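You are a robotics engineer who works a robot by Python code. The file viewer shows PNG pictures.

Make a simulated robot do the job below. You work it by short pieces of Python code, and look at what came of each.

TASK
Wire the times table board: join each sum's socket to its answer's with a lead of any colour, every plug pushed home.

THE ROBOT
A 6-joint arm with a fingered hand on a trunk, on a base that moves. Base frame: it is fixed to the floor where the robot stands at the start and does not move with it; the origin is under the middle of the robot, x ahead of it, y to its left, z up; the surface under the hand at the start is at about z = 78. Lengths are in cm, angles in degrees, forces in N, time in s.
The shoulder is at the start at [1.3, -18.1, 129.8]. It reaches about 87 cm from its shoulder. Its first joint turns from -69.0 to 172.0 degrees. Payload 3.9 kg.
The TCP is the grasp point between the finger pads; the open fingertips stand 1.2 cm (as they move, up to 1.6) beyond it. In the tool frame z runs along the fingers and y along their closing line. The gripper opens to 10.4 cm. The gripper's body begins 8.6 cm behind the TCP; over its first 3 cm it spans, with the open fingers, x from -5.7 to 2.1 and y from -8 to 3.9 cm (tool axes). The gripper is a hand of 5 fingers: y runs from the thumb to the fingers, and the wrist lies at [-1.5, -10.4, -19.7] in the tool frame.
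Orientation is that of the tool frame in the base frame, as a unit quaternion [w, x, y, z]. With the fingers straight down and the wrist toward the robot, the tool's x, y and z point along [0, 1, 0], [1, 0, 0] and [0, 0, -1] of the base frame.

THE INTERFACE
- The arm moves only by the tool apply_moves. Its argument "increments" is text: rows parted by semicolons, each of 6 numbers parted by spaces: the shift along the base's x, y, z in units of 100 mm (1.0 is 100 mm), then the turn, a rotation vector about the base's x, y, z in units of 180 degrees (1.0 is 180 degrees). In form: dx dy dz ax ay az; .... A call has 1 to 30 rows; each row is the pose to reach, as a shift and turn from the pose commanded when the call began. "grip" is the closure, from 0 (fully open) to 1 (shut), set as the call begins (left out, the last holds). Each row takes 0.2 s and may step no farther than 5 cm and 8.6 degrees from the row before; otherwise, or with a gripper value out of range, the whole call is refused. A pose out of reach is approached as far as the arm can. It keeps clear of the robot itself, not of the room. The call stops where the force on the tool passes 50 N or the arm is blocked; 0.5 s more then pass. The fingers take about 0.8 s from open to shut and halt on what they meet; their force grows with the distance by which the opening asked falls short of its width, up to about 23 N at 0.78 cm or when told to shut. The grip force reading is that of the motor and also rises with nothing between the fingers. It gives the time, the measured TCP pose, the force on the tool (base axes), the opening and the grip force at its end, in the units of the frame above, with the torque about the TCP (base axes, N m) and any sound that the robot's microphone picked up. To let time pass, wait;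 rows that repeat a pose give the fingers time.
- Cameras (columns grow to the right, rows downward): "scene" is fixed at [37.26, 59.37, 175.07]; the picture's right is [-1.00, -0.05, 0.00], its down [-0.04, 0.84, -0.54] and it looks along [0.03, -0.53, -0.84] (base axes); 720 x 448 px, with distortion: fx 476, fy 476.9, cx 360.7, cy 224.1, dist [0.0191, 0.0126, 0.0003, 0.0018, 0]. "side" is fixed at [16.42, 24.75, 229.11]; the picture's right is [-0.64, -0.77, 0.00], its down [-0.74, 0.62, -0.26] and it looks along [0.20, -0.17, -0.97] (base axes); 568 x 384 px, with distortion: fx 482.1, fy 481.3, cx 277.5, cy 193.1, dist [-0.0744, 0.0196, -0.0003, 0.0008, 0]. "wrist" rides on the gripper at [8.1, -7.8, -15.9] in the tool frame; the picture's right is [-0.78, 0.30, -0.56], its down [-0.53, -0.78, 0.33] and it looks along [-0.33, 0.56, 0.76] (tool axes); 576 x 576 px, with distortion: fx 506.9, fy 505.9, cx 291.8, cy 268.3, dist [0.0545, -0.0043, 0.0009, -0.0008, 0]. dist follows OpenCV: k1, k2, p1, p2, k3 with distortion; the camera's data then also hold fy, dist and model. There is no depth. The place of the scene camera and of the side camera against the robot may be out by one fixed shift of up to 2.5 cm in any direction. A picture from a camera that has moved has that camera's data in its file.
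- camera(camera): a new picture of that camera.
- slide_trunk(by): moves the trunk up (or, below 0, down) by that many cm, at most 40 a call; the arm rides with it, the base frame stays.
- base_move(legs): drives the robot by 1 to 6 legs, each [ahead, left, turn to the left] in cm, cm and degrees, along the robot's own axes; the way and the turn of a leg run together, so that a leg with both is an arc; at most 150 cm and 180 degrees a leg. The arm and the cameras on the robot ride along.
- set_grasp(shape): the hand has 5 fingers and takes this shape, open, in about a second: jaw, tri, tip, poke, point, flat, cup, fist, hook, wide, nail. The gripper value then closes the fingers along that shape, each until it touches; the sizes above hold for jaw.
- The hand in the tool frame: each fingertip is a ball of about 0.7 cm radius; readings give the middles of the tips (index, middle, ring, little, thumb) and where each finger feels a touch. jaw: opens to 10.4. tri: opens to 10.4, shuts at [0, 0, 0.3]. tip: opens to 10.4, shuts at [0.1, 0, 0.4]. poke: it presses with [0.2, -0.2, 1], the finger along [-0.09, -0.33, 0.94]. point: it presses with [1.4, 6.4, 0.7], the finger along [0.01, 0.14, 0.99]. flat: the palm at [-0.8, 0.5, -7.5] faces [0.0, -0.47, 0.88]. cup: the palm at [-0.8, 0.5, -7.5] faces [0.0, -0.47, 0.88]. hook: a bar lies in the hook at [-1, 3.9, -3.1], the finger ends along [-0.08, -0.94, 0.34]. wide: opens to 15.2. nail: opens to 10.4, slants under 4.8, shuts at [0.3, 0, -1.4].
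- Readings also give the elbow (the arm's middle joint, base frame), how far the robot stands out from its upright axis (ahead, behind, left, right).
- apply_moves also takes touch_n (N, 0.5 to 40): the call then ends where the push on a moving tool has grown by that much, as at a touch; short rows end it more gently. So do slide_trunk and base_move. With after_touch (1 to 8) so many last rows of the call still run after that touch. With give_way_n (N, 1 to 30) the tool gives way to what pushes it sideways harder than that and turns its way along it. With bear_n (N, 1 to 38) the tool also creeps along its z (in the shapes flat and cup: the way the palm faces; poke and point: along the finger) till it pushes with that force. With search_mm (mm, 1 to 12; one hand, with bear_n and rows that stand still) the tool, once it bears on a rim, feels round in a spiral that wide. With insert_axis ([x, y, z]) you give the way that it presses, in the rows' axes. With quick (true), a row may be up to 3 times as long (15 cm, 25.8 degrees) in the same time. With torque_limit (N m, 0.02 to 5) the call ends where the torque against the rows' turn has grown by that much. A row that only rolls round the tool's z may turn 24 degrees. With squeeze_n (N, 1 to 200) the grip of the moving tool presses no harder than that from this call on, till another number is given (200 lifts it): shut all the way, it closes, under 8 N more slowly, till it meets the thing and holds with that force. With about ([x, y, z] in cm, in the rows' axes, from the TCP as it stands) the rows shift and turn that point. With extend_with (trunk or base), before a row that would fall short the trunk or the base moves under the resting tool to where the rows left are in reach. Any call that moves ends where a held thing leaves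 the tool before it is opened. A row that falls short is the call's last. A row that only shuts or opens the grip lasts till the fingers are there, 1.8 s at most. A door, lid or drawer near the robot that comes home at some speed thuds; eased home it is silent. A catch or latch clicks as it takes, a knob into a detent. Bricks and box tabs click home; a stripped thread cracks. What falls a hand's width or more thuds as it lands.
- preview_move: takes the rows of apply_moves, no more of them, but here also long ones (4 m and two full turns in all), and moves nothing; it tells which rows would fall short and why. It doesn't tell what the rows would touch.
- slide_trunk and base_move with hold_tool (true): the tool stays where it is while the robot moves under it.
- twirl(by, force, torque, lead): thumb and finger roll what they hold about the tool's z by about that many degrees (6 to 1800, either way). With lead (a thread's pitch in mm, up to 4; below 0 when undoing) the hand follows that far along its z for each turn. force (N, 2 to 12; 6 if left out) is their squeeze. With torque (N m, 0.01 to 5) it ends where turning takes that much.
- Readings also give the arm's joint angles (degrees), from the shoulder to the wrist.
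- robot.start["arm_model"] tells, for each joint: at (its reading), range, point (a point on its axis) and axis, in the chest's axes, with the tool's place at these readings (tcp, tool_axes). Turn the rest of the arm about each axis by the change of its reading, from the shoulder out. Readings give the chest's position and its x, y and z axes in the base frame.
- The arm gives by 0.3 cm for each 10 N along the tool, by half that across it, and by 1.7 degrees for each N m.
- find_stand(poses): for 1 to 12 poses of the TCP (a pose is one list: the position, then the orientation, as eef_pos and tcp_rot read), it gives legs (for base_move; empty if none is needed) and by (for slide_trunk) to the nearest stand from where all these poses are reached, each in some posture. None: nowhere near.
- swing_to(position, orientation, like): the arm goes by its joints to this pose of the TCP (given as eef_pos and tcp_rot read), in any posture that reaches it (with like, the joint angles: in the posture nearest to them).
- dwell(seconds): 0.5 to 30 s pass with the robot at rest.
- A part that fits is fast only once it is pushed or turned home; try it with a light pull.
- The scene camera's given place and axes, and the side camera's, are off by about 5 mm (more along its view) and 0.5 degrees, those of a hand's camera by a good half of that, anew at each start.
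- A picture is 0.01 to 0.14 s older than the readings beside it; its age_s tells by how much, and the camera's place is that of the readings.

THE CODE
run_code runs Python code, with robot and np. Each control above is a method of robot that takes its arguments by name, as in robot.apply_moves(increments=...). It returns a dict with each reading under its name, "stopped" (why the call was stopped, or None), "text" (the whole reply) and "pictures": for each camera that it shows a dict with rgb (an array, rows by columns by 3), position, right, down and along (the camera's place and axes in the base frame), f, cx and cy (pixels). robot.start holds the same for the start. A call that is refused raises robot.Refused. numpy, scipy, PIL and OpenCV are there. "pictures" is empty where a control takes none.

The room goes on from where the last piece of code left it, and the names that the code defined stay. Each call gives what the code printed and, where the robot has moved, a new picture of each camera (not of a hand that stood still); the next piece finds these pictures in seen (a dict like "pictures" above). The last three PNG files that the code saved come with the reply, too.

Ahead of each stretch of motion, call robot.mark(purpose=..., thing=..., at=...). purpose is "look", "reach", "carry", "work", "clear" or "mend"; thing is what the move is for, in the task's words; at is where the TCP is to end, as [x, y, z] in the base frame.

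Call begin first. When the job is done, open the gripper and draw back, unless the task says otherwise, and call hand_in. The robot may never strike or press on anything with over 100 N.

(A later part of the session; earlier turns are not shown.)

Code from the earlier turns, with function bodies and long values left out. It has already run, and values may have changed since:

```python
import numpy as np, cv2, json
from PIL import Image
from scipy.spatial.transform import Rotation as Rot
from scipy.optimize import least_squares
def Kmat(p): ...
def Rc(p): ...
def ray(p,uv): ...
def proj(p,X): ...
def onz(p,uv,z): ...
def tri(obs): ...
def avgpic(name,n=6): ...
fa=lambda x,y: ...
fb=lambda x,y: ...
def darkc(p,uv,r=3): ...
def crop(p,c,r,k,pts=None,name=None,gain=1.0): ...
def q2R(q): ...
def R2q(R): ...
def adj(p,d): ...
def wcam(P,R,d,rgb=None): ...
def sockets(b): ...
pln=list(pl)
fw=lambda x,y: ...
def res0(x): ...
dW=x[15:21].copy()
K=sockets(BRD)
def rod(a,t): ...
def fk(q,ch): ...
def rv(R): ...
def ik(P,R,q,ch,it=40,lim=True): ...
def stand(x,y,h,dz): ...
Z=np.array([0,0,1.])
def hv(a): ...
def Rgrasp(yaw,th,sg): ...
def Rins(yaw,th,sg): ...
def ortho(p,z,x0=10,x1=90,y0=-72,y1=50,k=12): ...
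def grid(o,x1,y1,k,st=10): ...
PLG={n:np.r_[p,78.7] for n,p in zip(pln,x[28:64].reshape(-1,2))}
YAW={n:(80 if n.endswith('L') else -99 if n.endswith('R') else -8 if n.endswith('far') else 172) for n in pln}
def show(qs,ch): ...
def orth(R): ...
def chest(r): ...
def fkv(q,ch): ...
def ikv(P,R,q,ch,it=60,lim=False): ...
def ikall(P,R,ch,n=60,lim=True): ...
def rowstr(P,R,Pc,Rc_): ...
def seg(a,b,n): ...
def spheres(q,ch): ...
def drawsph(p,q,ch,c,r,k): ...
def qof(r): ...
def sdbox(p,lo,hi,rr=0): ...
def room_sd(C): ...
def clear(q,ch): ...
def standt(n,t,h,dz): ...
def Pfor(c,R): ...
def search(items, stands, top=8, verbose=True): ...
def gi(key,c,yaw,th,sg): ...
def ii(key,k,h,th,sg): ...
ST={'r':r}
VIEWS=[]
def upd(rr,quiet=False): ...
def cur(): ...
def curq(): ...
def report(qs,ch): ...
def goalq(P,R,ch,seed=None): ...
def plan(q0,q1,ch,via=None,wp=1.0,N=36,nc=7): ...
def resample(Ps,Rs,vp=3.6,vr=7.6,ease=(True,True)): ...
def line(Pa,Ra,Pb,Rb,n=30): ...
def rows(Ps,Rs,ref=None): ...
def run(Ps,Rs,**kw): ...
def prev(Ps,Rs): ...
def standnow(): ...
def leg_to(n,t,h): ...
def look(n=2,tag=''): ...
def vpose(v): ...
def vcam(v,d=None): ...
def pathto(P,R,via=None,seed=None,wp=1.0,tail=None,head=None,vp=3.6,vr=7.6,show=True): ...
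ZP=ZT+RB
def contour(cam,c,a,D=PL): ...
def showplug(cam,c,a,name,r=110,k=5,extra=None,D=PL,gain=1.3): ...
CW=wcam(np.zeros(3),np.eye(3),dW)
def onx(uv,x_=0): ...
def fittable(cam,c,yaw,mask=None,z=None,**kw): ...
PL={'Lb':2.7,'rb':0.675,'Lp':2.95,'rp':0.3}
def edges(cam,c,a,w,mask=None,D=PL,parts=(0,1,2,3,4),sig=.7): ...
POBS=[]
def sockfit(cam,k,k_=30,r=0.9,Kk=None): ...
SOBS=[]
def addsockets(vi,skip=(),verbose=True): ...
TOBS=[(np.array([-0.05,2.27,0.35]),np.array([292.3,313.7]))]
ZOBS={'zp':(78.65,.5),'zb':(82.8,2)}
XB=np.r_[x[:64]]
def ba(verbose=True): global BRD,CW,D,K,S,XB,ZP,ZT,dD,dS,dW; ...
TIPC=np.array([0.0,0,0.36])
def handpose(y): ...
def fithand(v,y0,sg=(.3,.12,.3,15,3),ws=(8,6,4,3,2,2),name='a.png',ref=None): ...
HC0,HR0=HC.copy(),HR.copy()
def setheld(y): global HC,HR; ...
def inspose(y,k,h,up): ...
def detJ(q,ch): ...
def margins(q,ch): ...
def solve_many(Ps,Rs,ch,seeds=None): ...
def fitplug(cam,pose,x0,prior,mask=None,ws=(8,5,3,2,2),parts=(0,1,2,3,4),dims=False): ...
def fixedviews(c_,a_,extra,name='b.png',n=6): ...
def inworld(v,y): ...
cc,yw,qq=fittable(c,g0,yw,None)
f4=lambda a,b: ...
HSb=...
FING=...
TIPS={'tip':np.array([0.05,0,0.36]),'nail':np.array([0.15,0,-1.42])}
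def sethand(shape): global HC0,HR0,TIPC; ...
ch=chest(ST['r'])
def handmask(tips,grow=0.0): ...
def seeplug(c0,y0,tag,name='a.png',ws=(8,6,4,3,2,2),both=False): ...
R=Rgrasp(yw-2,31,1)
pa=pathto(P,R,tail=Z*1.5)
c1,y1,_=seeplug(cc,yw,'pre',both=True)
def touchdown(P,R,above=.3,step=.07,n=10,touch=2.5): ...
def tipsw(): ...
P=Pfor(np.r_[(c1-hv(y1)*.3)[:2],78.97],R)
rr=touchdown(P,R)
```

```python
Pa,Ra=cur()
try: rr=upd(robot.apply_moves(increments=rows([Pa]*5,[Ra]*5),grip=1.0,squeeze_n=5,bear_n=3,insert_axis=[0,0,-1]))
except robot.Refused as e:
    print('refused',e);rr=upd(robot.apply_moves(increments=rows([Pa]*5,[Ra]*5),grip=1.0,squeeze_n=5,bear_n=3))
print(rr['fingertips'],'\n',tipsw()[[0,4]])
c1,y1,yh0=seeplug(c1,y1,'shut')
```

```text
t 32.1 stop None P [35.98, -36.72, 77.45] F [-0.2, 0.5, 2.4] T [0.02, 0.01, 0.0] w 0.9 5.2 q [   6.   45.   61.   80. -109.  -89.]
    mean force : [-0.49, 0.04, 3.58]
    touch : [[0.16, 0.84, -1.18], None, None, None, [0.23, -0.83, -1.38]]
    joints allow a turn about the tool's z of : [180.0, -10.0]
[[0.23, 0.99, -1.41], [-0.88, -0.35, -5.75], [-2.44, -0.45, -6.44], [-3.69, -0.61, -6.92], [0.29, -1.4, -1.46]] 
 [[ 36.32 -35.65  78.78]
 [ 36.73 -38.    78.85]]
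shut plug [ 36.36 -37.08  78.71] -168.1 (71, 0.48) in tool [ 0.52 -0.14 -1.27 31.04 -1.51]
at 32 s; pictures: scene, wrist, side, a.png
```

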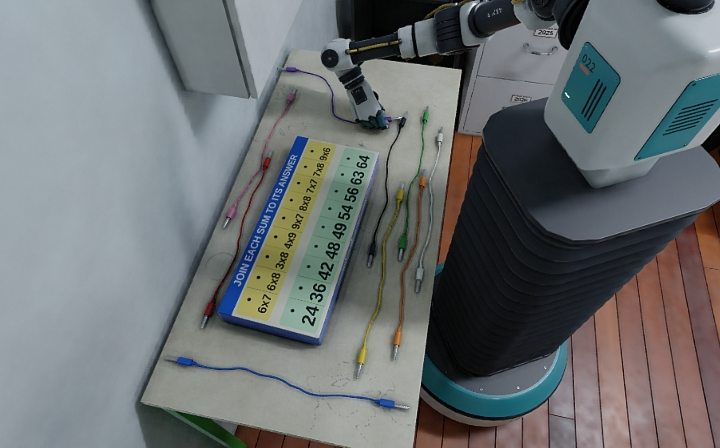

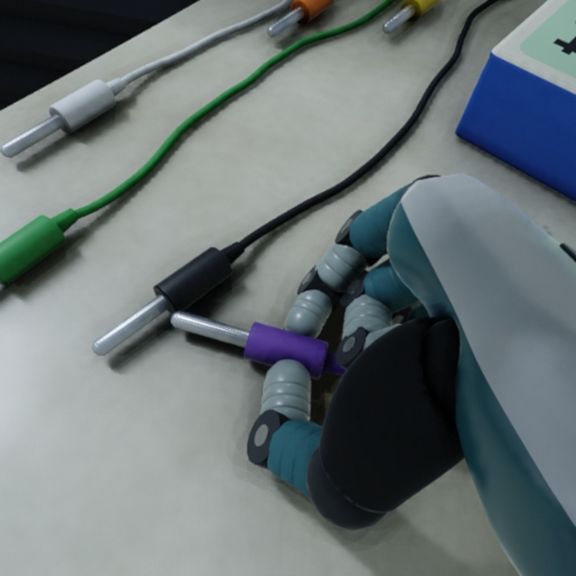

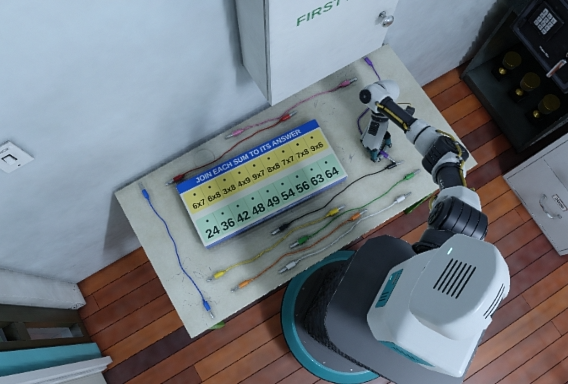

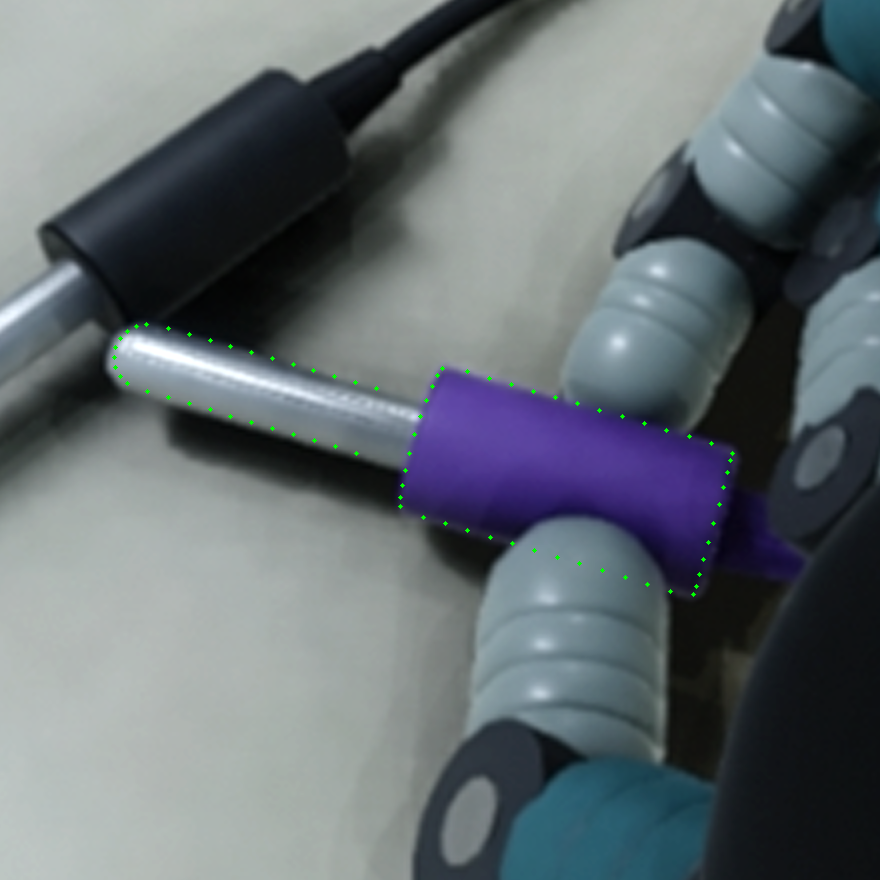

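```python
robot.mark(purpose='mend',thing='near plug of the purple lead',at=(cur()[0]+Z*1.5).round(1).tolist())
Pa,Ra=cur();rr=run([Pa+Z*h for h in(.4,1.0,1.5)],[Ra]*3)
ims=[];v=look(2,'lift');y=fithand(v,yh0,sg=(.2,.08,.2,8,1.5),name=None);ims.append(v['rgb'])
for i in range(2):
    rr=upd(robot.dwell(seconds=2));v=look(2,'dwell');y=fithand(v,y,sg=(.2,.08,.2,8,1.5),name=None,ref=yh0);ims.append(v['rgb'])
    if rr['grip_width']<.3:break
ims=[VIEWS[-len(ims)-1]['rgb']]+ims
o=[crop({'rgb':im},(265,345),100,3,gain=1.2)[0] for im in ims];o+= [o[-1]*0]*(4-len(o))
Image.fromarray(np.vstack([np.hstack(o[:2]),np.hstack(o[2:])])).save('b.png')
```

```text
t 33.1 stop None P [35.94, -36.72, 78.75] F [0.1, 0.2, 0.0] T [-0.01, 0.02, 0.02] w 0.88 5.0 q [   3.   48.   66.   84. -109.  -86.]
    touch : [[0.29, 0.62, -1.27], None, None, None, [0.17, -0.87, -1.39]]
    joints allow a turn about the tool's z of : [180.0, 0.0]
in hand [ 0.52 -0.18 -1.32 30.11 -2.34] (70, 0.44) tip [ 4.24 -0.35  0.84] tips [[0.32, 1.11, -1.31], [0.19, -1.42, -1.53]]
t 35.1 stop None P [35.94, -36.68, 78.75] F [0.0, -0.3, -0.8] T [0.02, 0.03, -0.01] w 0.88 4.8 q [   3.   48.   66.   84. -109.  -86.]
    mean force : [0.11, -0.06, -0.07]
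    touch : [[0.31, 0.59, -1.21], None, None, None, [0.18, -0.84, -1.4]]
in hand [ 0.53 -0.19 -1.33 29.97 -2.66] (69, 0.49) tip [ 4.25 -0.39  0.81] tips [[0.32, 1.11, -1.31], [0.24, -1.27, -1.52]]
t 37.1 stop None P [35.95, -36.69, 78.76] F [0.2, 0.6, -0.5] T [0.03, 0.04, 0.0] w 0.86 4.5 q [   3.   48.   66.   84. -109.  -86.]
    mean force : [0.21, 0.09, -0.12]
    touch : [[0.26, 0.69, -1.33], None, None, None, [0.18, -0.82, -1.42]]
in hand [ 0.52 -0.19 -1.32 29.39 -2.01] (71, 0.49) tip [ 4.27 -0.34  0.79] tips [[0.25, 1.01, -1.45], [0.15, -1.33, -1.51]]
at 37 s; pictures: scene, wrist, side, b.png
```

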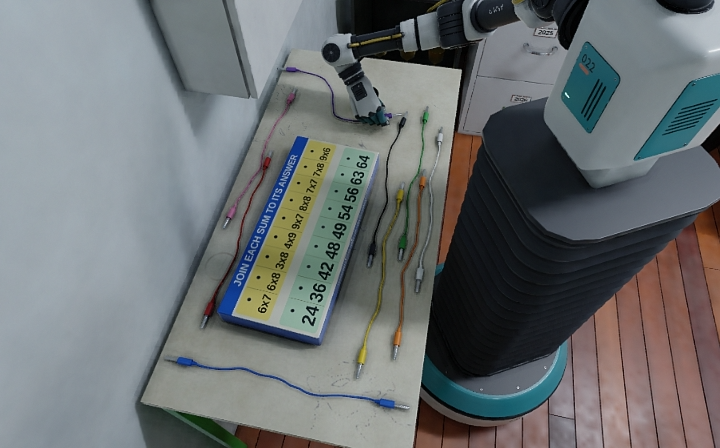

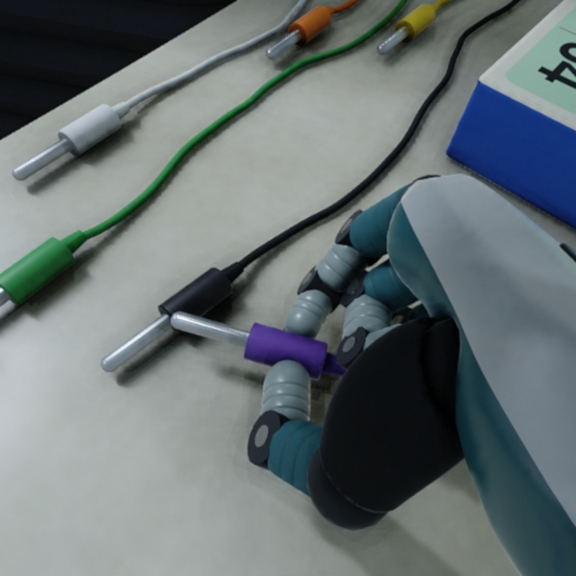

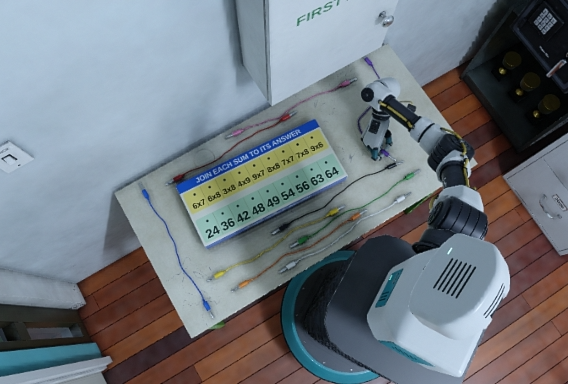

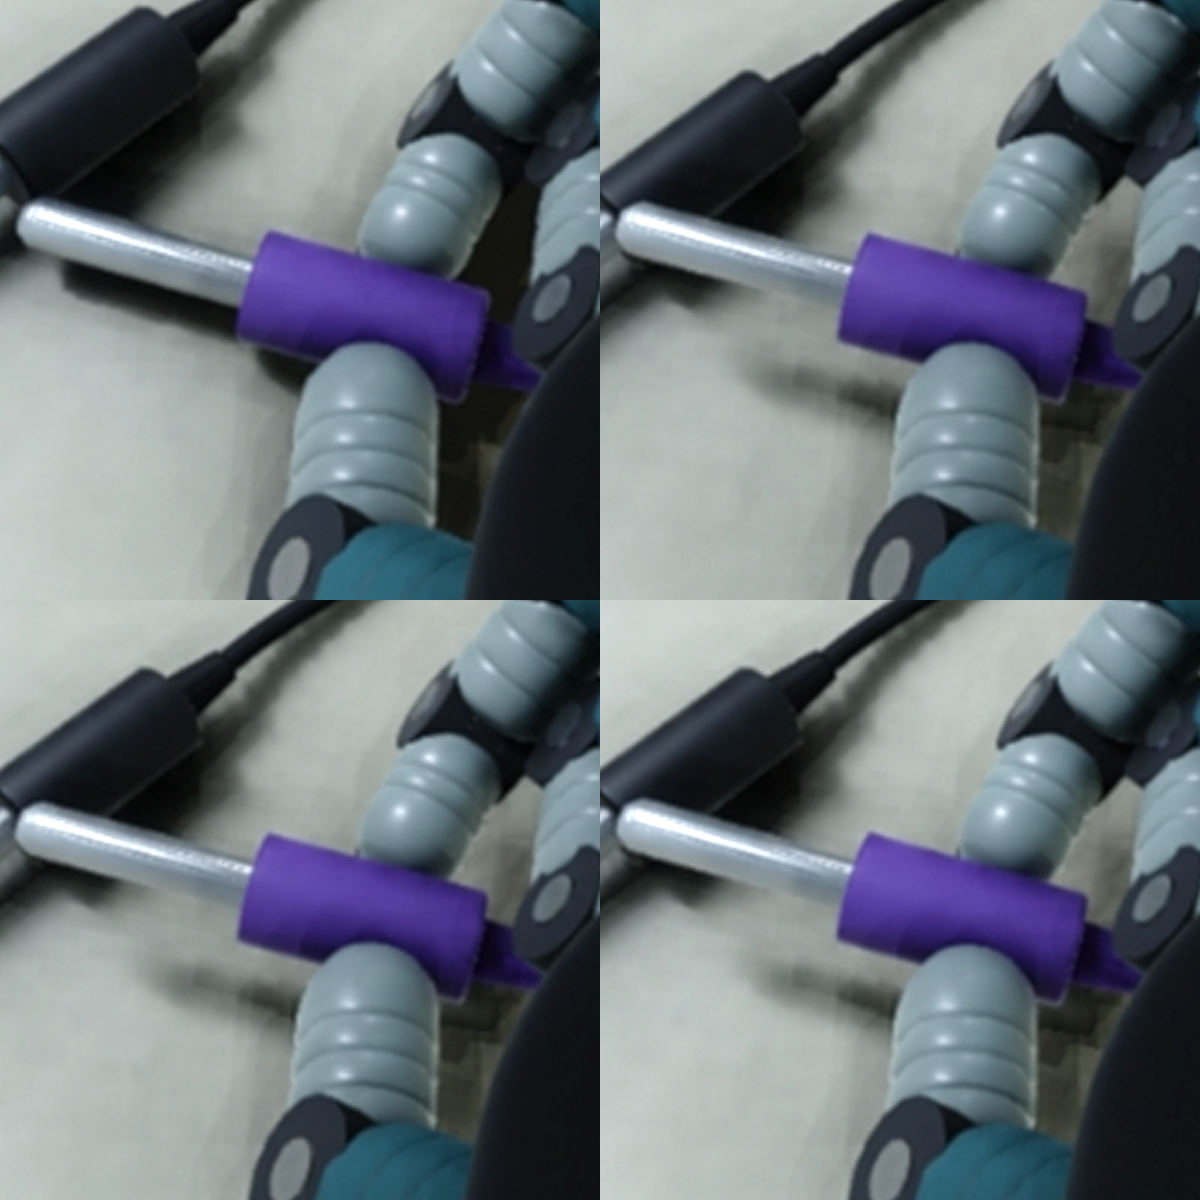

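```python
PL['Lp']=3.0;LT=PL['Lb']/2+PL['Lp']
yh=fithand(VIEWS[-1],yh0,sg=(.2,.08,.2,8,1.5),name='a.png');setheld(yh);ch=chest(ST['r'])
for h in(-40,-20,0,10,20,30,40):
    P,R=inspose(yh,8,h,2.5);P2,_=inspose(yh,8,h,-3);sc,q=solve_many(np.array([P,P2]),np.array([R,R]),ch);setheld(None);print(h,sc,q.round().tolist());report(q,ch);setheld(yh)
```

```text
in hand [ 0.51 -0.19 -1.3  30.44 -1.51] (71, 0.45) tip [ 4.26 -0.3   0.9 ] tips [[0.25, 1.01, -1.45], [0.15, -1.33, -1.51]]
-40 [1.55 1.23] [[-14.0, 17.0, 107.0, -25.0, -33.0, -23.0], [-13.0, 15.0, 94.0, -37.0, -23.0, -11.0]]
arm-table 6.9, arm-wall 28.9, arm-cab 17.5, arm-board 3.6, hand-table 5.2, hand-wall 16.4, hand-cab 12.6, hand-board 1.3, self 2.5, plugs 50.0, joint 37.4, -j6 23.1, elbow 94.1, det 9.3
-20 [1.3  0.97] [[-20.0, 31.0, 110.0, 7.0, -22.0, -45.0], [-17.0, 25.0, 101.0, 12.0, -16.0, -57.0]]
arm-table 11.1, arm-wall 27.8, arm-cab 16.3, arm-board 6.4, hand-table 5.2, hand-wall 17.6, hand-cab 13.1, hand-board 1.3, self 5.8, plugs 50.0, joint 33.9, -j6 15.8, elbow 101.3, det 7.8
0 [0.73 1.2 ] [[-23.0, 51.0, 111.0, 65.0, -14.0, -90.0], [-18.0, 44.0, 102.0, 83.0, -18.0, -114.0]]
arm-table 10.3, arm-wall 25.2, arm-cab 14.1, arm-board 7.8, hand-table 5.2, hand-wall 18.1, hand-cab 13.3, hand-board 1.3, self 10.5, plugs 50.0, joint 32.9, -j6 13.9, elbow 102.4, det 5.1
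10 [0.71 1.61] [[-20.0, 62.0, 105.0, 115.0, -19.0, -132.0], [-15.0, 50.0, 96.0, 112.0, -28.0, -140.0]]
arm-table 9.6, arm-wall 23.4, arm-cab 12.5, arm-board 8.6, hand-table 5.2, hand-wall 17.3, hand-cab 13.0, hand-board 1.3, self 11.8, plugs 50.0, joint 31.8, -j6 19.4, elbow 95.7, det 4.3
20 [1.65 2.64] [[-15.0, 61.0, 97.0, 127.0, -35.0, -147.0], [-9.0, 50.0, 88.0, 119.0, -43.0, -151.0]]
arm-table 9.5, arm-wall 21.3, arm-cab 8.9, arm-board 9.4, hand-table 5.2, hand-wall 16.7, hand-cab 12.0, hand-board 1.3, self 11.9, plugs 50.0, joint 20.8, -j6 35.2, elbow 87.8, det 9.9
30 [2.41 2.5 ] [[-8.0, 58.0, 89.0, 126.0, -52.0, -152.0], [-3.0, 49.0, 79.0, 119.0, -58.0, -157.0]]
arm-table 9.5, arm-wall 19.0, arm-cab 6.0, arm-board 9.9, hand-table 5.2, hand-wall 16.0, hand-cab 10.8, hand-board 1.3, self 11.6, plugs 50.0, joint 15.0, -j6 51.8, elbow 79.4, det 16.3
40 [1.28 1.67] [[1.0, 54.0, 81.0, 122.0, -69.0, -155.0], [6.0, 46.0, 70.0, 115.0, -74.0, -162.0]]
arm-table 9.5, arm-wall 15.9, arm-cab 3.2, arm-board 10.2, hand-table 5.2, hand-wall 15.4, hand-cab 9.8, hand-board 1.3, self 11.0, plugs 50.0, joint 10.0, -j6 68.5, elbow 70.0, det 22.1
at 37 s; pictures: a.png
```

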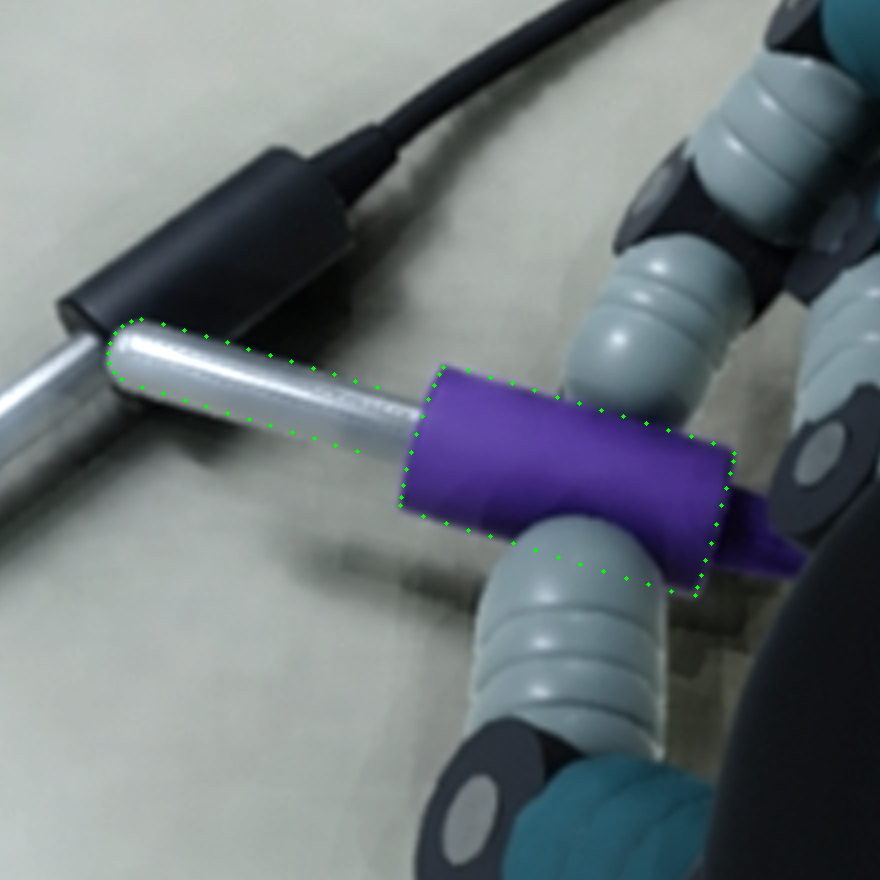

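```python
P,R=inspose(yh,8,22,1.2)
pa=pathto(P,R,via=[[39,-35.5,84.5],[47,-29,89.5]],tail=Z*1.2,vp=2.6,vr=7);t=prev(*pa)
if 'every row' in t:
    robot.mark(purpose='carry',thing='near plug of the purple lead',at=P.round(1).tolist())
    rr=run(*pa);print(P,np.degrees(Rot.from_matrix(cur()[1]@R.T).as_rotvec()))
    v=look(3,'hover S8');yh2=fithand(v,yh,sg=(.15,.06,.15,10,1.5),name='a.png');addsockets(len(VIEWS)-1)
    cw,aw=inworld(v,yh2);print('tip-socket',cw+aw*LT-K[8],aw);fixedviews(cw,aw,K)
```

```text
q0 [   5.   47.   63.   82. -109.  -88.] q1 [ -13.   61.   95.  127.  -39. -148.]
arm-table 9.7, arm-wall 15.9, arm-cab 3.0, arm-board 13.9, hand-table 1.4, hand-wall 16.5, hand-cab 8.0, hand-board 2.3, self 11.1, plugs 50.0, joint 5.8, -j6 38.7, elbow 62.9, det 11.3
[[35.9, -36.7, 78.8], [38.0, -36.5, 81.9], [39.8, -35.2, 84.7], [42.3, -33.1, 86.9], [45.1, -30.7, 88.4], [48.0, -28.2, 89.2], [50.9, -25.7, 89.3], [53.7, -23.0, 89.2]]
17 rows; preview: every row is in reach
t 40.9 stop None P [56.15, -20.48, 88.57] F [0.4, 0.2, -0.2] T [0.0, 0.02, 0.01] w 0.88 4.7 q [ -13.   59.   95.  125.  -39. -148.]
    touch : [[0.29, 0.46, -1.36], None, None, None, [0.19, -0.83, -1.37]]
    joints allow a turn about the tool's z of : [30.0, -90.0]
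[ 56.08 -20.44  88.28] [ 0.31 -0.12 -0.27]
in hand [ 0.5  -0.18 -1.27 29.5  -0.59] (71, 0.46) tip [ 4.28 -0.22  0.87] tips [[0.25, 1.01, -1.45], [0.33, -1.42, -1.46]]
sockets {}
tip-socket [ 0.06 -0.05  1.51] [-0.02  0.01 -1.  ]
at 41 s; pictures: scene, wrist, side, a.png, b.png
```

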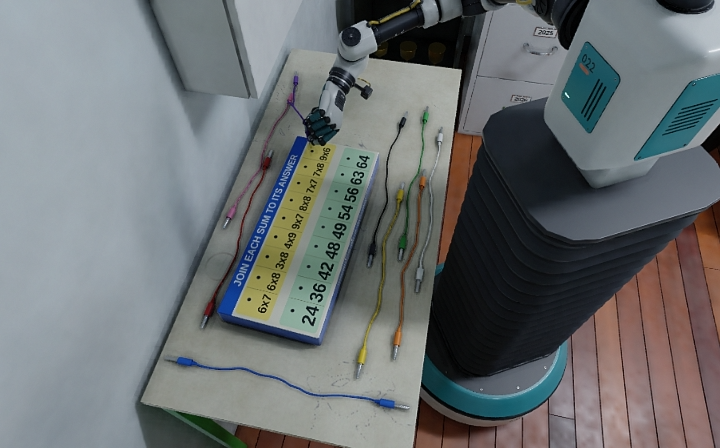

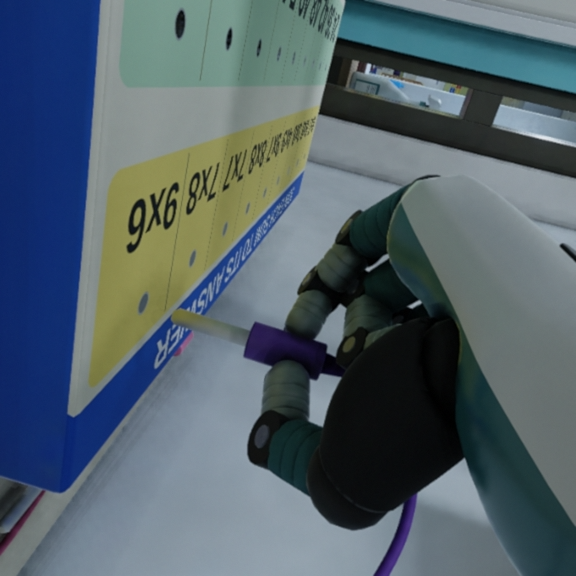

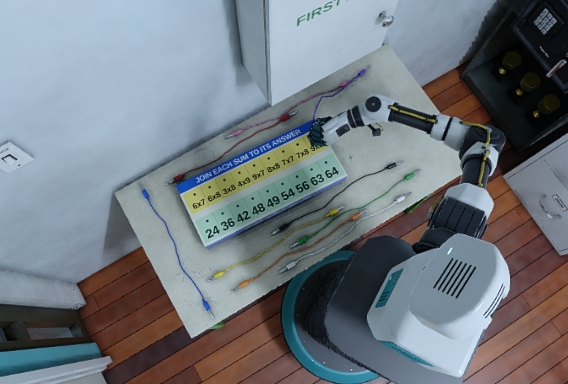

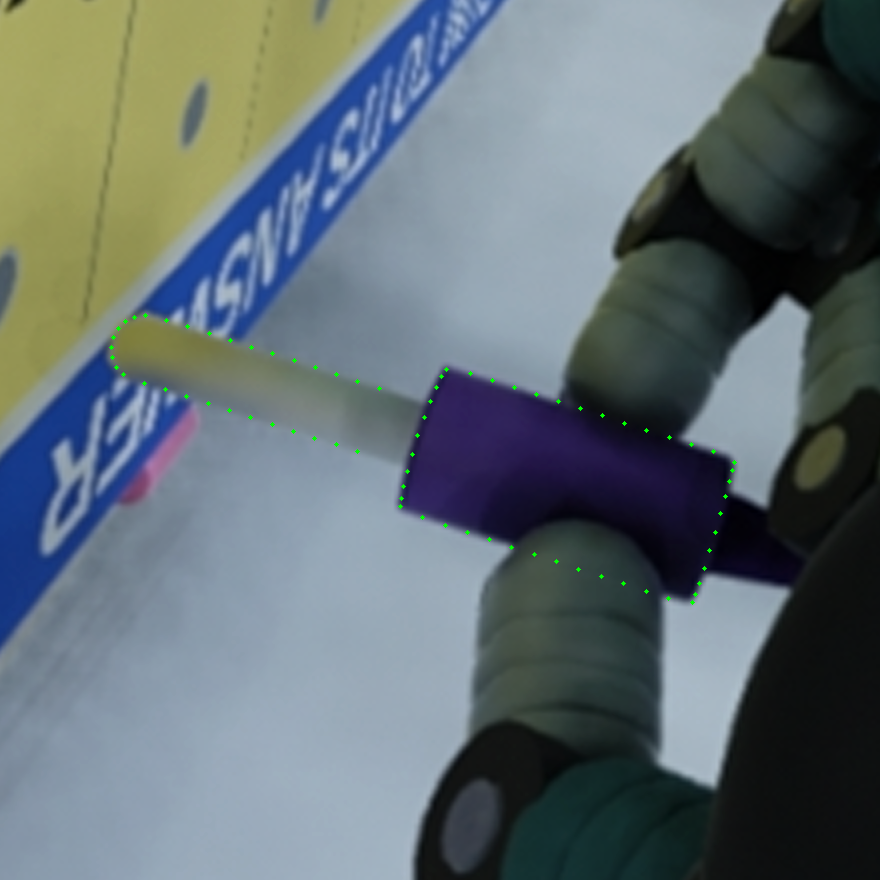

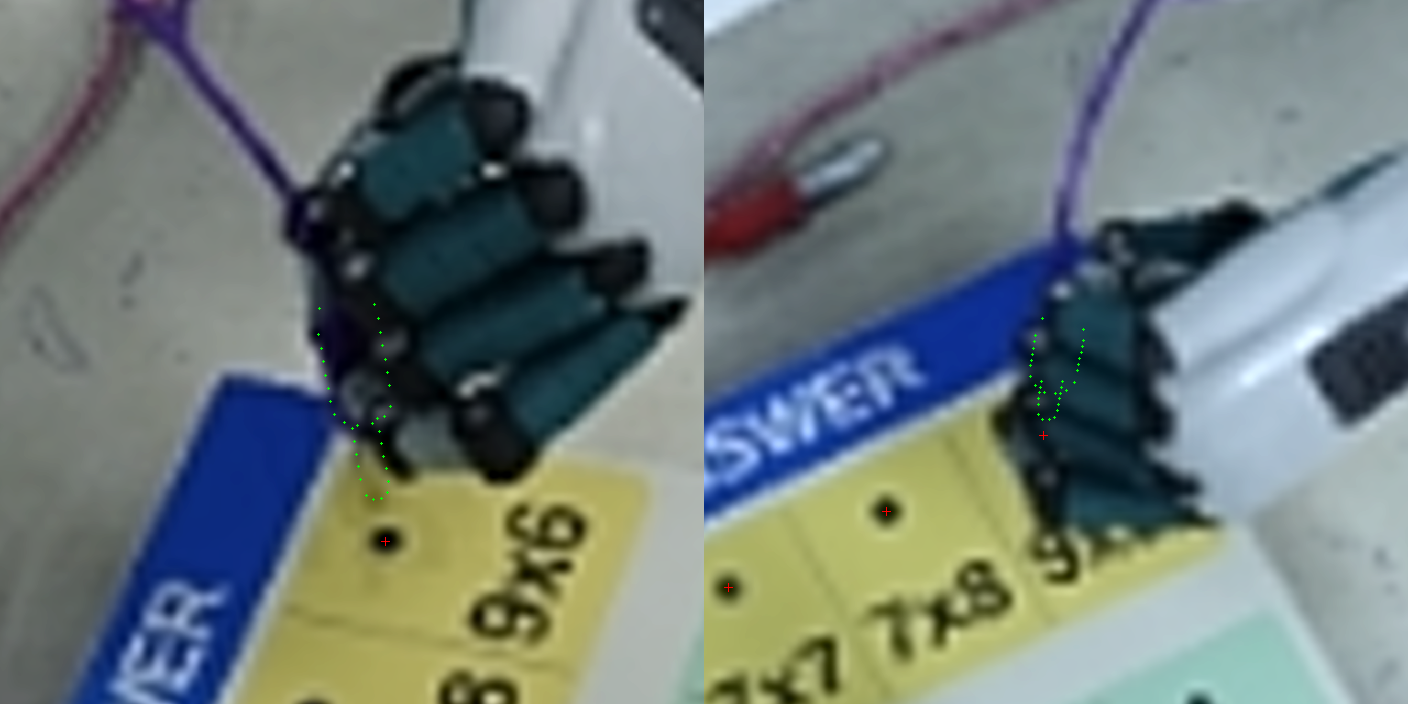

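```python
def sockfit(cam,k,Kk=None,maxr=.75):
    c=(K if Kk is None else Kk)[k]
    if 'lab0' not in cam:cam['lab0']=cv2.cvtColor(cam['rgb'].astype(np.float32)/255,cv2.COLOR_RGB2Lab)
    u=proj(cam,c);A=np.c_[proj(cam,c+[.1,0,0])-u,proj(cam,c+[0,.1,0])-u]*10;sv=np.linalg.svd(A)[1]
    if sv[1]*.8<3.2:return None
    Ai=np.linalg.inv(A);r_=int(sv[0]*1.0+8);x0,y0=int(u[0])-r_,int(u[1])-r_
    if x0<0 or y0<0 or x0+2*r_>=576 or y0+2*r_>=576:return None
    w=cam['lab0'][y0:y0+2*r_+1,x0:x0+2*r_+1];yy,xx=np.mgrid[y0:y0+2*r_+1,x0:x0+2*r_+1];pp=np.stack([xx,yy],-1).astype(float)
    rad=lambda cen:np.linalg.norm((pp-cen)@Ai.T,axis=-1)
    bg=np.median(w[rad(u)<1.6],0);d=np.linalg.norm((w-bg)*[.7,1,1],axis=-1);d=np.clip(d,0,30)
    best=None
    for dx in np.arange(-7,7.1,1):
        for dy in np.arange(-7,7.1,1):
            rr_=rad(u+[dx,dy]);v_=d[rr_<.38].mean()-1.3*d[(rr_>.62)&(rr_<.95)].mean()-.05*np.hypot(dx,dy)
            if best is None or v_>best[0]:best=(v_,u+[dx,dy])
    if best[0]<6:return None
    cen=best[1];ring=(rad(cen)>.65)&(rad(cen)<1.0);bg=np.median(w[ring],0);d=np.linalg.norm((w-bg)*[.7,1,1],axis=-1);top=np.median(d[rad(cen)<.25])
    if np.percentile(d[ring],93)>.4*top:return None
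    m=np.clip(d/top*2-.4,0,1)
    for it in range(3):
        ww=m*(rad(cen)<.68);cen=(ww[...,None]*pp).sum((0,1))/ww.sum()
    ar=ww.sum()/sv.prod()
    return cen if .42<ar<1.05 else None
def addsockets(vi,skip=(),verbose=True):
    cam=vcam(VIEWS[vi]);u=proj(cam,K);mk=handmask(VIEWS[vi]['tips'],.3);out={}
    SOBS[:]=[o for o in SOBS if o[0]!=vi]
    for k in range(18):
        if k in skip or k in FILLED or not((u[k]>12).all() and (u[k]<564).all()) or (K[k]-cam['position'])@cam['along']<5 or (mk[0]|mk[1])[int(u[k,1]),int(u[k,0])]:continue
        p=sockfit(cam,k)
        if p is not None:SOBS.append((vi,k,p));out[k]=p
    if verbose:print('socket px off',{k:(p-u[k]).round(1).tolist() for k,p in out.items()})
    return out
FILLED={}
addsockets(1);so=addsockets(len(VIEWS)-1)
ZOBS['zp']=(78.66,.08)
xx=ba();print(xx[64:].reshape(-1,6))
def localK(v,so,extra=True):
    """board pose as this picture sees it (prior: calibrated pose)"""
    cam=vcam(v);ks=list(so);uv=np.array([so[k] for k in ks]);o=cam['position']
    T=lambda e,X:(X-o)@Rot.from_rotvec(np.radians(e[3:])).as_matrix().T+o+e[:3]
    f=least_squares(lambda e:np.r_[(proj(cam,T(e,K[ks]))-uv).ravel()/.4,e[:3]/.07,e[3:]/.12],np.zeros(6),loss='soft_l1',f_scale=2)
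    return T(f.x,K),f.x,(proj(cam,T(f.x,K[ks]))-uv).round(1)
v=VIEWS[-1];KL,e,res=localK(v,so);print(e,res.tolist(),KL[8]-K[8])
yh2=fithand(v,yh2,sg=(.15,.06,.15,10,1.5),name=None,ref=yh,ws=(3,2,2));cw,aw=inworld(v,yh2);print('tip-socket',cw+aw*LT-KL[8],aw)
c=vcam(v);crop(c,(220,180),180,3,proj(c,KL),'a.png',1.2);
```

```text
socket px off {6: [-0.7, 0.0], 7: [-0.5, 0.1], 8: [-0.4, -0.2]}
socket px off {6: [4.7, 1.5], 7: [6.3, 1.9], 8: [9.2, 2.3], 15: [5.1, 3.8]}
cost 20.2 n 233 W [-0.07 -0.23 -0.45  0.03 -0.15  0.17] +- [0.08 0.08 0.09 0.17 0.17 0.14] 
board [54.742, 0.338, 83.132, -12.629, 5.21, 9.529] +- [0.07 0.11 0.07 0.13 0.02 0.04] zp 78.77 +- 0.07
view errs [0.04 0.02 0.04 0.02 0.03 0.02]
[[-0.    0.02 -0.01  0.02  0.01  0.02]
 [ 0.04 -0.    0.03  0.   -0.03 -0.02]
 [ 0.02  0.01 -0.01 -0.01 -0.01  0.02]
 [-0.03 -0.01 -0.   -0.    0.    0.  ]
 [-0.03 -0.01 -0.04  0.01 -0.   -0.  ]]
[ 0.03  0.01  0.04 -0.01 -0.02  0.01] [[0.1, 0.2], [0.1, 0.1], [-0.2, -0.2], [-0.0, -0.1]] [0.03 0.01 0.04]
in hand [ 0.58 -0.17 -1.33 28.98 -0.75] (71, 0.42) tip [ 4.38 -0.23  0.78] tips [[0.25, 1.01, -1.45], [0.33, -1.42, -1.46]]
tip-socket [-0.06 -0.21  1.24] [-0.03  0.01 -1.  ]
at 41 s; pictures: a.png
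```

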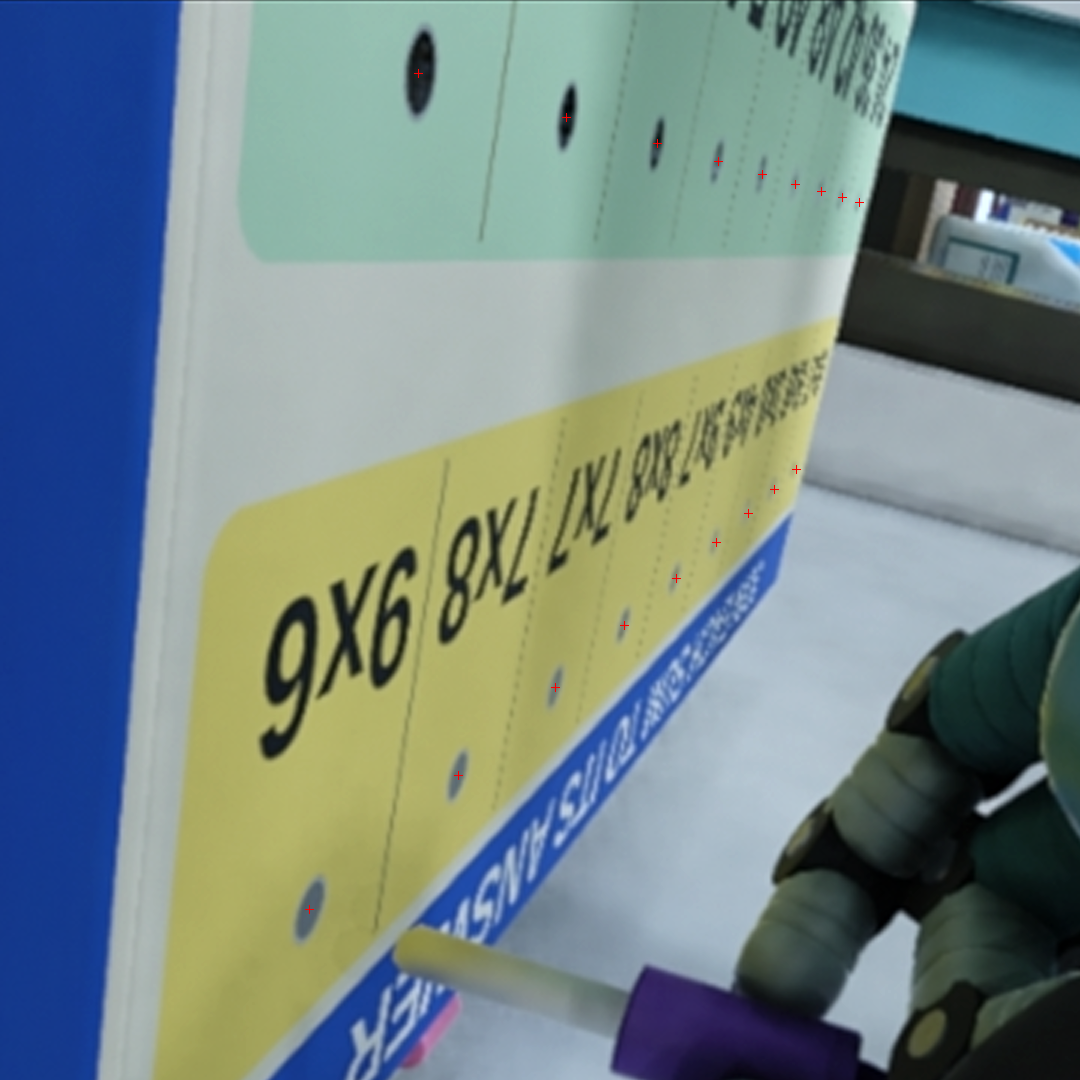

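```python
print([(i,v_['tag']) for i,v_ in enumerate(VIEWS)])
_sf=sockfit
import inspect
def sockfit(cam,k,Kk=None):
    c=(K if Kk is None else Kk)[k]
    if 'lab0' not in cam:cam['lab0']=cv2.copyMakeBorder(cv2.cvtColor(cam['rgb'].astype(np.float32)/255,cv2.COLOR_RGB2Lab),80,80,80,80,cv2.BORDER_REPLICATE)
    u=proj(cam,c);A=np.c_[proj(cam,c+[.1,0,0])-u,proj(cam,c+[0,.1,0])-u]*10;sv=np.linalg.svd(A)[1]
    if sv[1]*.8<2.4 or sv[0]>65:return None
    Ai=np.linalg.inv(A);r_=int(sv[0]*1.0+8);x0,y0=int(u[0])-r_,int(u[1])-r_
    if min(u.min(),576-u.max())<sv[0]*.5:return None
    w=cam['lab0'][y0+80:y0+2*r_+81,x0+80:x0+2*r_+81];yy,xx=np.mgrid[y0:y0+2*r_+1,x0:x0+2*r_+1];pp=np.stack([xx,yy],-1).astype(float)
    rad=lambda cen:np.linalg.norm((pp-cen)@Ai.T,axis=-1)
    bg=np.median(w[rad(u)<1.6],0);d=np.linalg.norm((w-bg)*[.7,1,1],axis=-1);d=np.clip(d,0,30);best=None
    for dx in np.arange(-8,8.1,1):
        for dy in np.arange(-8,8.1,1):
            rr_=rad(u+[dx,dy]);v_=d[rr_<.38].mean()-1.3*d[(rr_>.62)&(rr_<.95)].mean()-.05*np.hypot(dx,dy)
            if best is None or v_>best[0]:best=(v_,u+[dx,dy])
    if best[0]<5:return None
    cen=best[1];ring=(rad(cen)>.68)&(rad(cen)<1.0);bg=np.median(w[ring],0);d=np.linalg.norm((w-bg)*[.7,1,1],axis=-1);top=np.median(d[rad(cen)<.28])
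    if np.percentile(d[ring],93)>.45*top:return None
    m=np.clip(d/top*2-.4,0,1)
    for it in range(3):
        ww=m*(rad(cen)<.7);cen=(ww[...,None]*pp).sum((0,1))/ww.sum()
    ar=ww.sum()/sv.prod()
    return cen if .4<ar<1.15 else None
so=addsockets(len(VIEWS)-1)
ims=[]
for vi,ns in [(3,['white R']),(5,['white R']),(9,['orange R','yellow R','green L','black L','orange L','yellow L']),(11,['white R','orange R','yellow R']),(12,['white R']),(15,['white R','orange R','yellow R'])]:
    cam=vcam(VIEWS[vi]);mk=handmask(VIEWS[vi]['tips'],.05)
    for n in ns:
        a_,b_,qq=fittable(cam,PLG[n],YAW[n],mk[0]|mk[1],ws=(5,3,2,2));print(vi,n,a_,round(b_,1),qq,(a_-PLG[n])[:2])
        if qq[0]>40 and qq[1]<.5:POBS.append((vi,pln.index(n),proj(cam,a_)))
        ims.append(showplug(cam,a_,hv(b_),None,70,2))
Image.fromarray(np.vstack([np.hstack(ims[i:i+5]) for i in(0,5,10)])).save('b.png')
TOBS+=[(np.array([.17,1.99,-1.38]),np.array(f4(449,255))),(np.array([.17,-1.95,-1.48]),np.array(f4(326,645)))]
ZOBS['zp']=(78.67,.08)
xx=ba();print(xx[64:].reshape(-1,6));print([ (proj(CW,p)-u).round(1) for p,u in TOBS])
for i,n in enumerate(pln):
    if n not in('purple near','purple far'):PLG[n]=np.r_[XB[28+2*i:30+2*i],ZP]
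v=VIEWS[-1];KL,e,res=localK(v,so);print(e,res.tolist(),KL[8]-K[8])
yh2=fithand(v,yh2,sg=(.15,.06,.15,10,1.5),name=None,ref=yh,ws=(3,2,2));cw,aw=inworld(v,yh2);print('tip-socket',cw+aw*LT-KL[8],aw)
```

```text
[(0, 'start'), (1, 'board right'), (2, 'purple near pre'), (3, 'purple near down'), (4, 'purple near shut'), (5, 'reopen'), (6, 'shut soft'), (7, 'held on table'), (8, 'lifted'), (9, 'hover S8'), (10, 'nail open'), (11, 'pre'), (12, 'shut'), (13, 'lift'), (14, 'dwell'), (15, 'dwell'), (16, 'hover S8')]
socket px off {6: [0.6, 0.4], 7: [0.8, 0.7], 8: [1.4, 1.1], 14: [0.3, 0.7], 15: [0.8, 0.9], 16: [1.3, 1.0], 17: [2.3, 1.3]}
3 white R [ 21.76 -30.48  78.77] -99.0 (66, 0.27) [0.16 0.15]
5 white R [ 21.65 -30.4   78.77] -99.0 (64, 0.24) [0.04 0.23]
9 orange R [ 26.72 -15.56  78.77] -98.7 (67, 0.26) [ 0.05 -0.1 ]
9 yellow R [ 32.35 -11.27  78.77] -100.2 (68, 0.48) [0.05 0.08]
9 green L [31.76  2.27 78.77] 80.2 (69, 0.25) [ 0.07 -0.05]
9 black L [38.66  4.13 78.77] 81.7 (68, 0.21) [-0.04 -0.3 ]
9 orange L [32.88 24.75 78.77] 83.1 (70, 0.5) [ 0.   -0.52]
9 yellow L [40.01 28.87 78.77] 84.1 (65, 0.56) [-0.03 -0.41]
11 white R [ 21.69 -30.64  78.77] -99.7 (39, 0.28) [ 0.08 -0.01]
11 orange R [ 26.83 -15.42  78.77] -99.0 (65, 0.26) [0.16 0.04]
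11 yellow R [ 32.49 -11.13  78.77] -100.6 (65, 0.42) [0.19 0.22]
12 white R [ 21.84 -30.56  78.77] -99.7 (57, 0.32) [0.23 0.07]
15 white R [ 21.66 -30.4   78.77] -99.6 (62, 0.25) [0.05 0.23]
15 orange R [ 26.66 -15.56  78.77] -98.7 (67, 0.27) [ 0.  -0.1]
15 yellow R [ 32.32 -11.24  78.77] -100.6 (67, 0.4) [0.02 0.11]
cost 28.5 n 297 W [-0.05 -0.26 -0.42 -0.02 -0.21  0.19] +- [0.05 0.05 0.06 0.11 0.11 0.1 ] 
board [54.771, 0.316, 83.127, -12.672, 5.208, 9.527] +- [0.06 0.08 0.06 0.11 0.01 0.03] zp 78.75 +- 0.06
view errs [0.06 0.02 0.06 0.03 0.04 0.09]
[[-0.    0.01 -0.01  0.02  0.01  0.02]
 [ 0.06  0.    0.03  0.01 -0.04 -0.03]
 [ 0.04  0.02  0.01  0.01 -0.01 -0.01]
 [-0.03 -0.    0.    0.    0.    0.02]
 [ 0.02 -0.01 -0.01 -0.02 -0.   -0.02]
 [ 0.    0.    0.    0.01 -0.    0.  ]
 [-0.05 -0.02 -0.02 -0.03 -0.01  0.09]
 [-0.03  0.01  0.04  0.02  0.04 -0.  ]
 [ 0.03 -0.01 -0.01  0.01 -0.01 -0.03]
 [-0.03 -0.   -0.06  0.03 -0.03 -0.01]]
[array([0.7, 1. ]), array([-0.2,  2.8]), array([ 0.6, -0.6])]
[ 0.03 -0.    0.07 -0.03  0.02  0.02] [[-0.1, 0.2], [0.1, 0.1], [0.0, -0.2], [0.2, 0.0], [0.0, -0.1], [-0.0, 0.1], [-0.2, -0.0]] [ 0.02 -0.    0.06]
in hand [ 0.57 -0.19 -1.3  28.99 -0.77] (71, 0.44) tip [ 4.37 -0.24  0.8 ] tips [[0.25, 1.01, -1.45], [0.33, -1.42, -1.46]]
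tip-socket [-0.03 -0.19  1.22] [-0.03  0.01 -1.  ]
at 41 s; pictures: b.png
```

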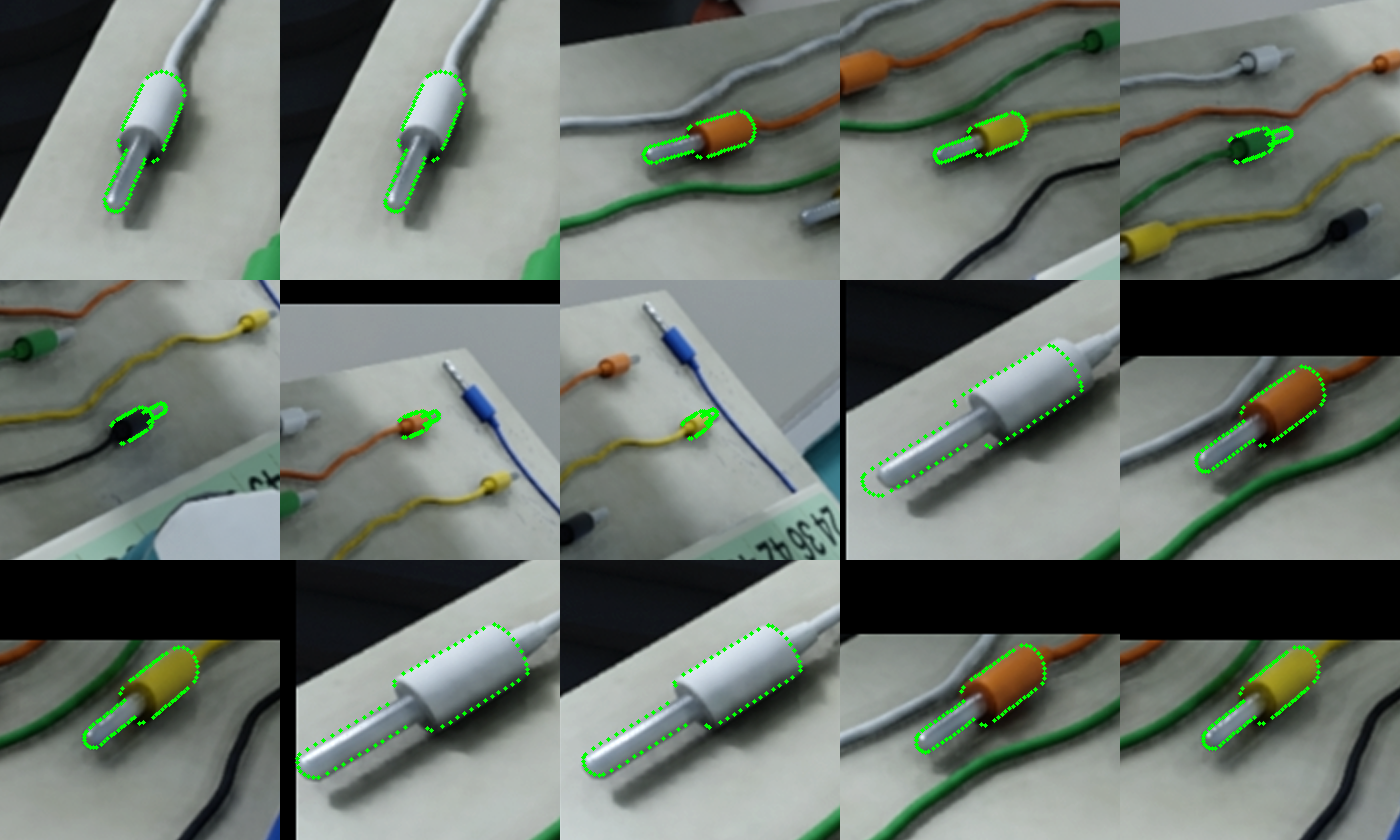

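```python
POBS[:]=[o for o in POBS if not(o[0]==11 and o[1]==pln.index('white R'))]
def align(v,y,target,up):
    """pose (relative to the picture's pose) that stands the held plug upright with its tip 'up' over target"""
    Pv,Rv=vpose(v);c_,a_=handpose(y);R=Rot.from_rotvec(np.cross(Rv@a_,-Z)).as_matrix()@Rv
    return target+Z*up-R@(c_+a_*LT),R,(Pv,Rv)
def runref(Ps,Rs,ref,**kw): return upd(robot.apply_moves(increments=rows(Ps,Rs,ref),**kw))
P,R,ref=align(v,yh2,KL[8],0);a=line(*ref,P+Z*.4,R,4)
Ps=np.r_[a[0][1:],[P+Z*(.4-.12*i) for i in range(1,13)]];Rs=np.r_[a[1][1:],[R]*12]
robot.mark(purpose='work',thing='purple plug into the 9x6 socket',at=(P-Z*3).round(1).tolist())
rr=runref(Ps,Rs,ref,touch_n=2.5);print('depth',P-cur()[0])
v=look(3,'enter S8');so=addsockets(len(VIEWS)-1,skip=(8,));KL,e,res=localK(v,so)
y3=fithand(v,yh2,sg=(.15,.06,.15,10,1.5),name=None);cw,aw=inworld(v,y3);print('tip-socket',cw+aw*LT-KL[8],aw)
c=vcam(v);showplug(c,cw,aw,'a.png',110,4,proj(c,KL),gain=1.4);
```

```text
t 44.6 stop stopped in row 15: the force on the tool changed by as much as was asked; the commanded pose now lies on the row's line, as far along as the tool got P [55.88, -20.27, 86.31] F [-0.8, -0.3, 1.4] T [0.0, 0.0, -0.03] w 0.79 4.5 q [ -12.   55.   92.  123.  -40. -152.]
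    touch : [[0.29, 0.58, -1.31], None, None, None, [0.11, -0.8, -1.37]]
    joints allow a turn about the tool's z of : [40.0, -90.0]
    stopped in row 15 : the force on the tool changed by as much as was asked; the commanded pose now lies on the row's line, as far along as the tool got
depth [ 0.24 -0.08  1.1 ]
socket px off {7: [1.2, -0.3], 15: [1.1, 0.7], 16: [1.8, 1.1], 17: [3.3, 1.3]}
in hand [ 0.51 -0.17 -1.33 28.75 -1.45] (55, 0.26) tip [ 4.32 -0.28  0.76] tips [[0.47, 0.98, -1.33], [0.27, -1.36, -1.52]]
tip-socket [-0.06 -0.04 -0.89] [-0.   -0.01 -1.  ]
at 45 s; pictures: scene, wrist, side, a.png
```

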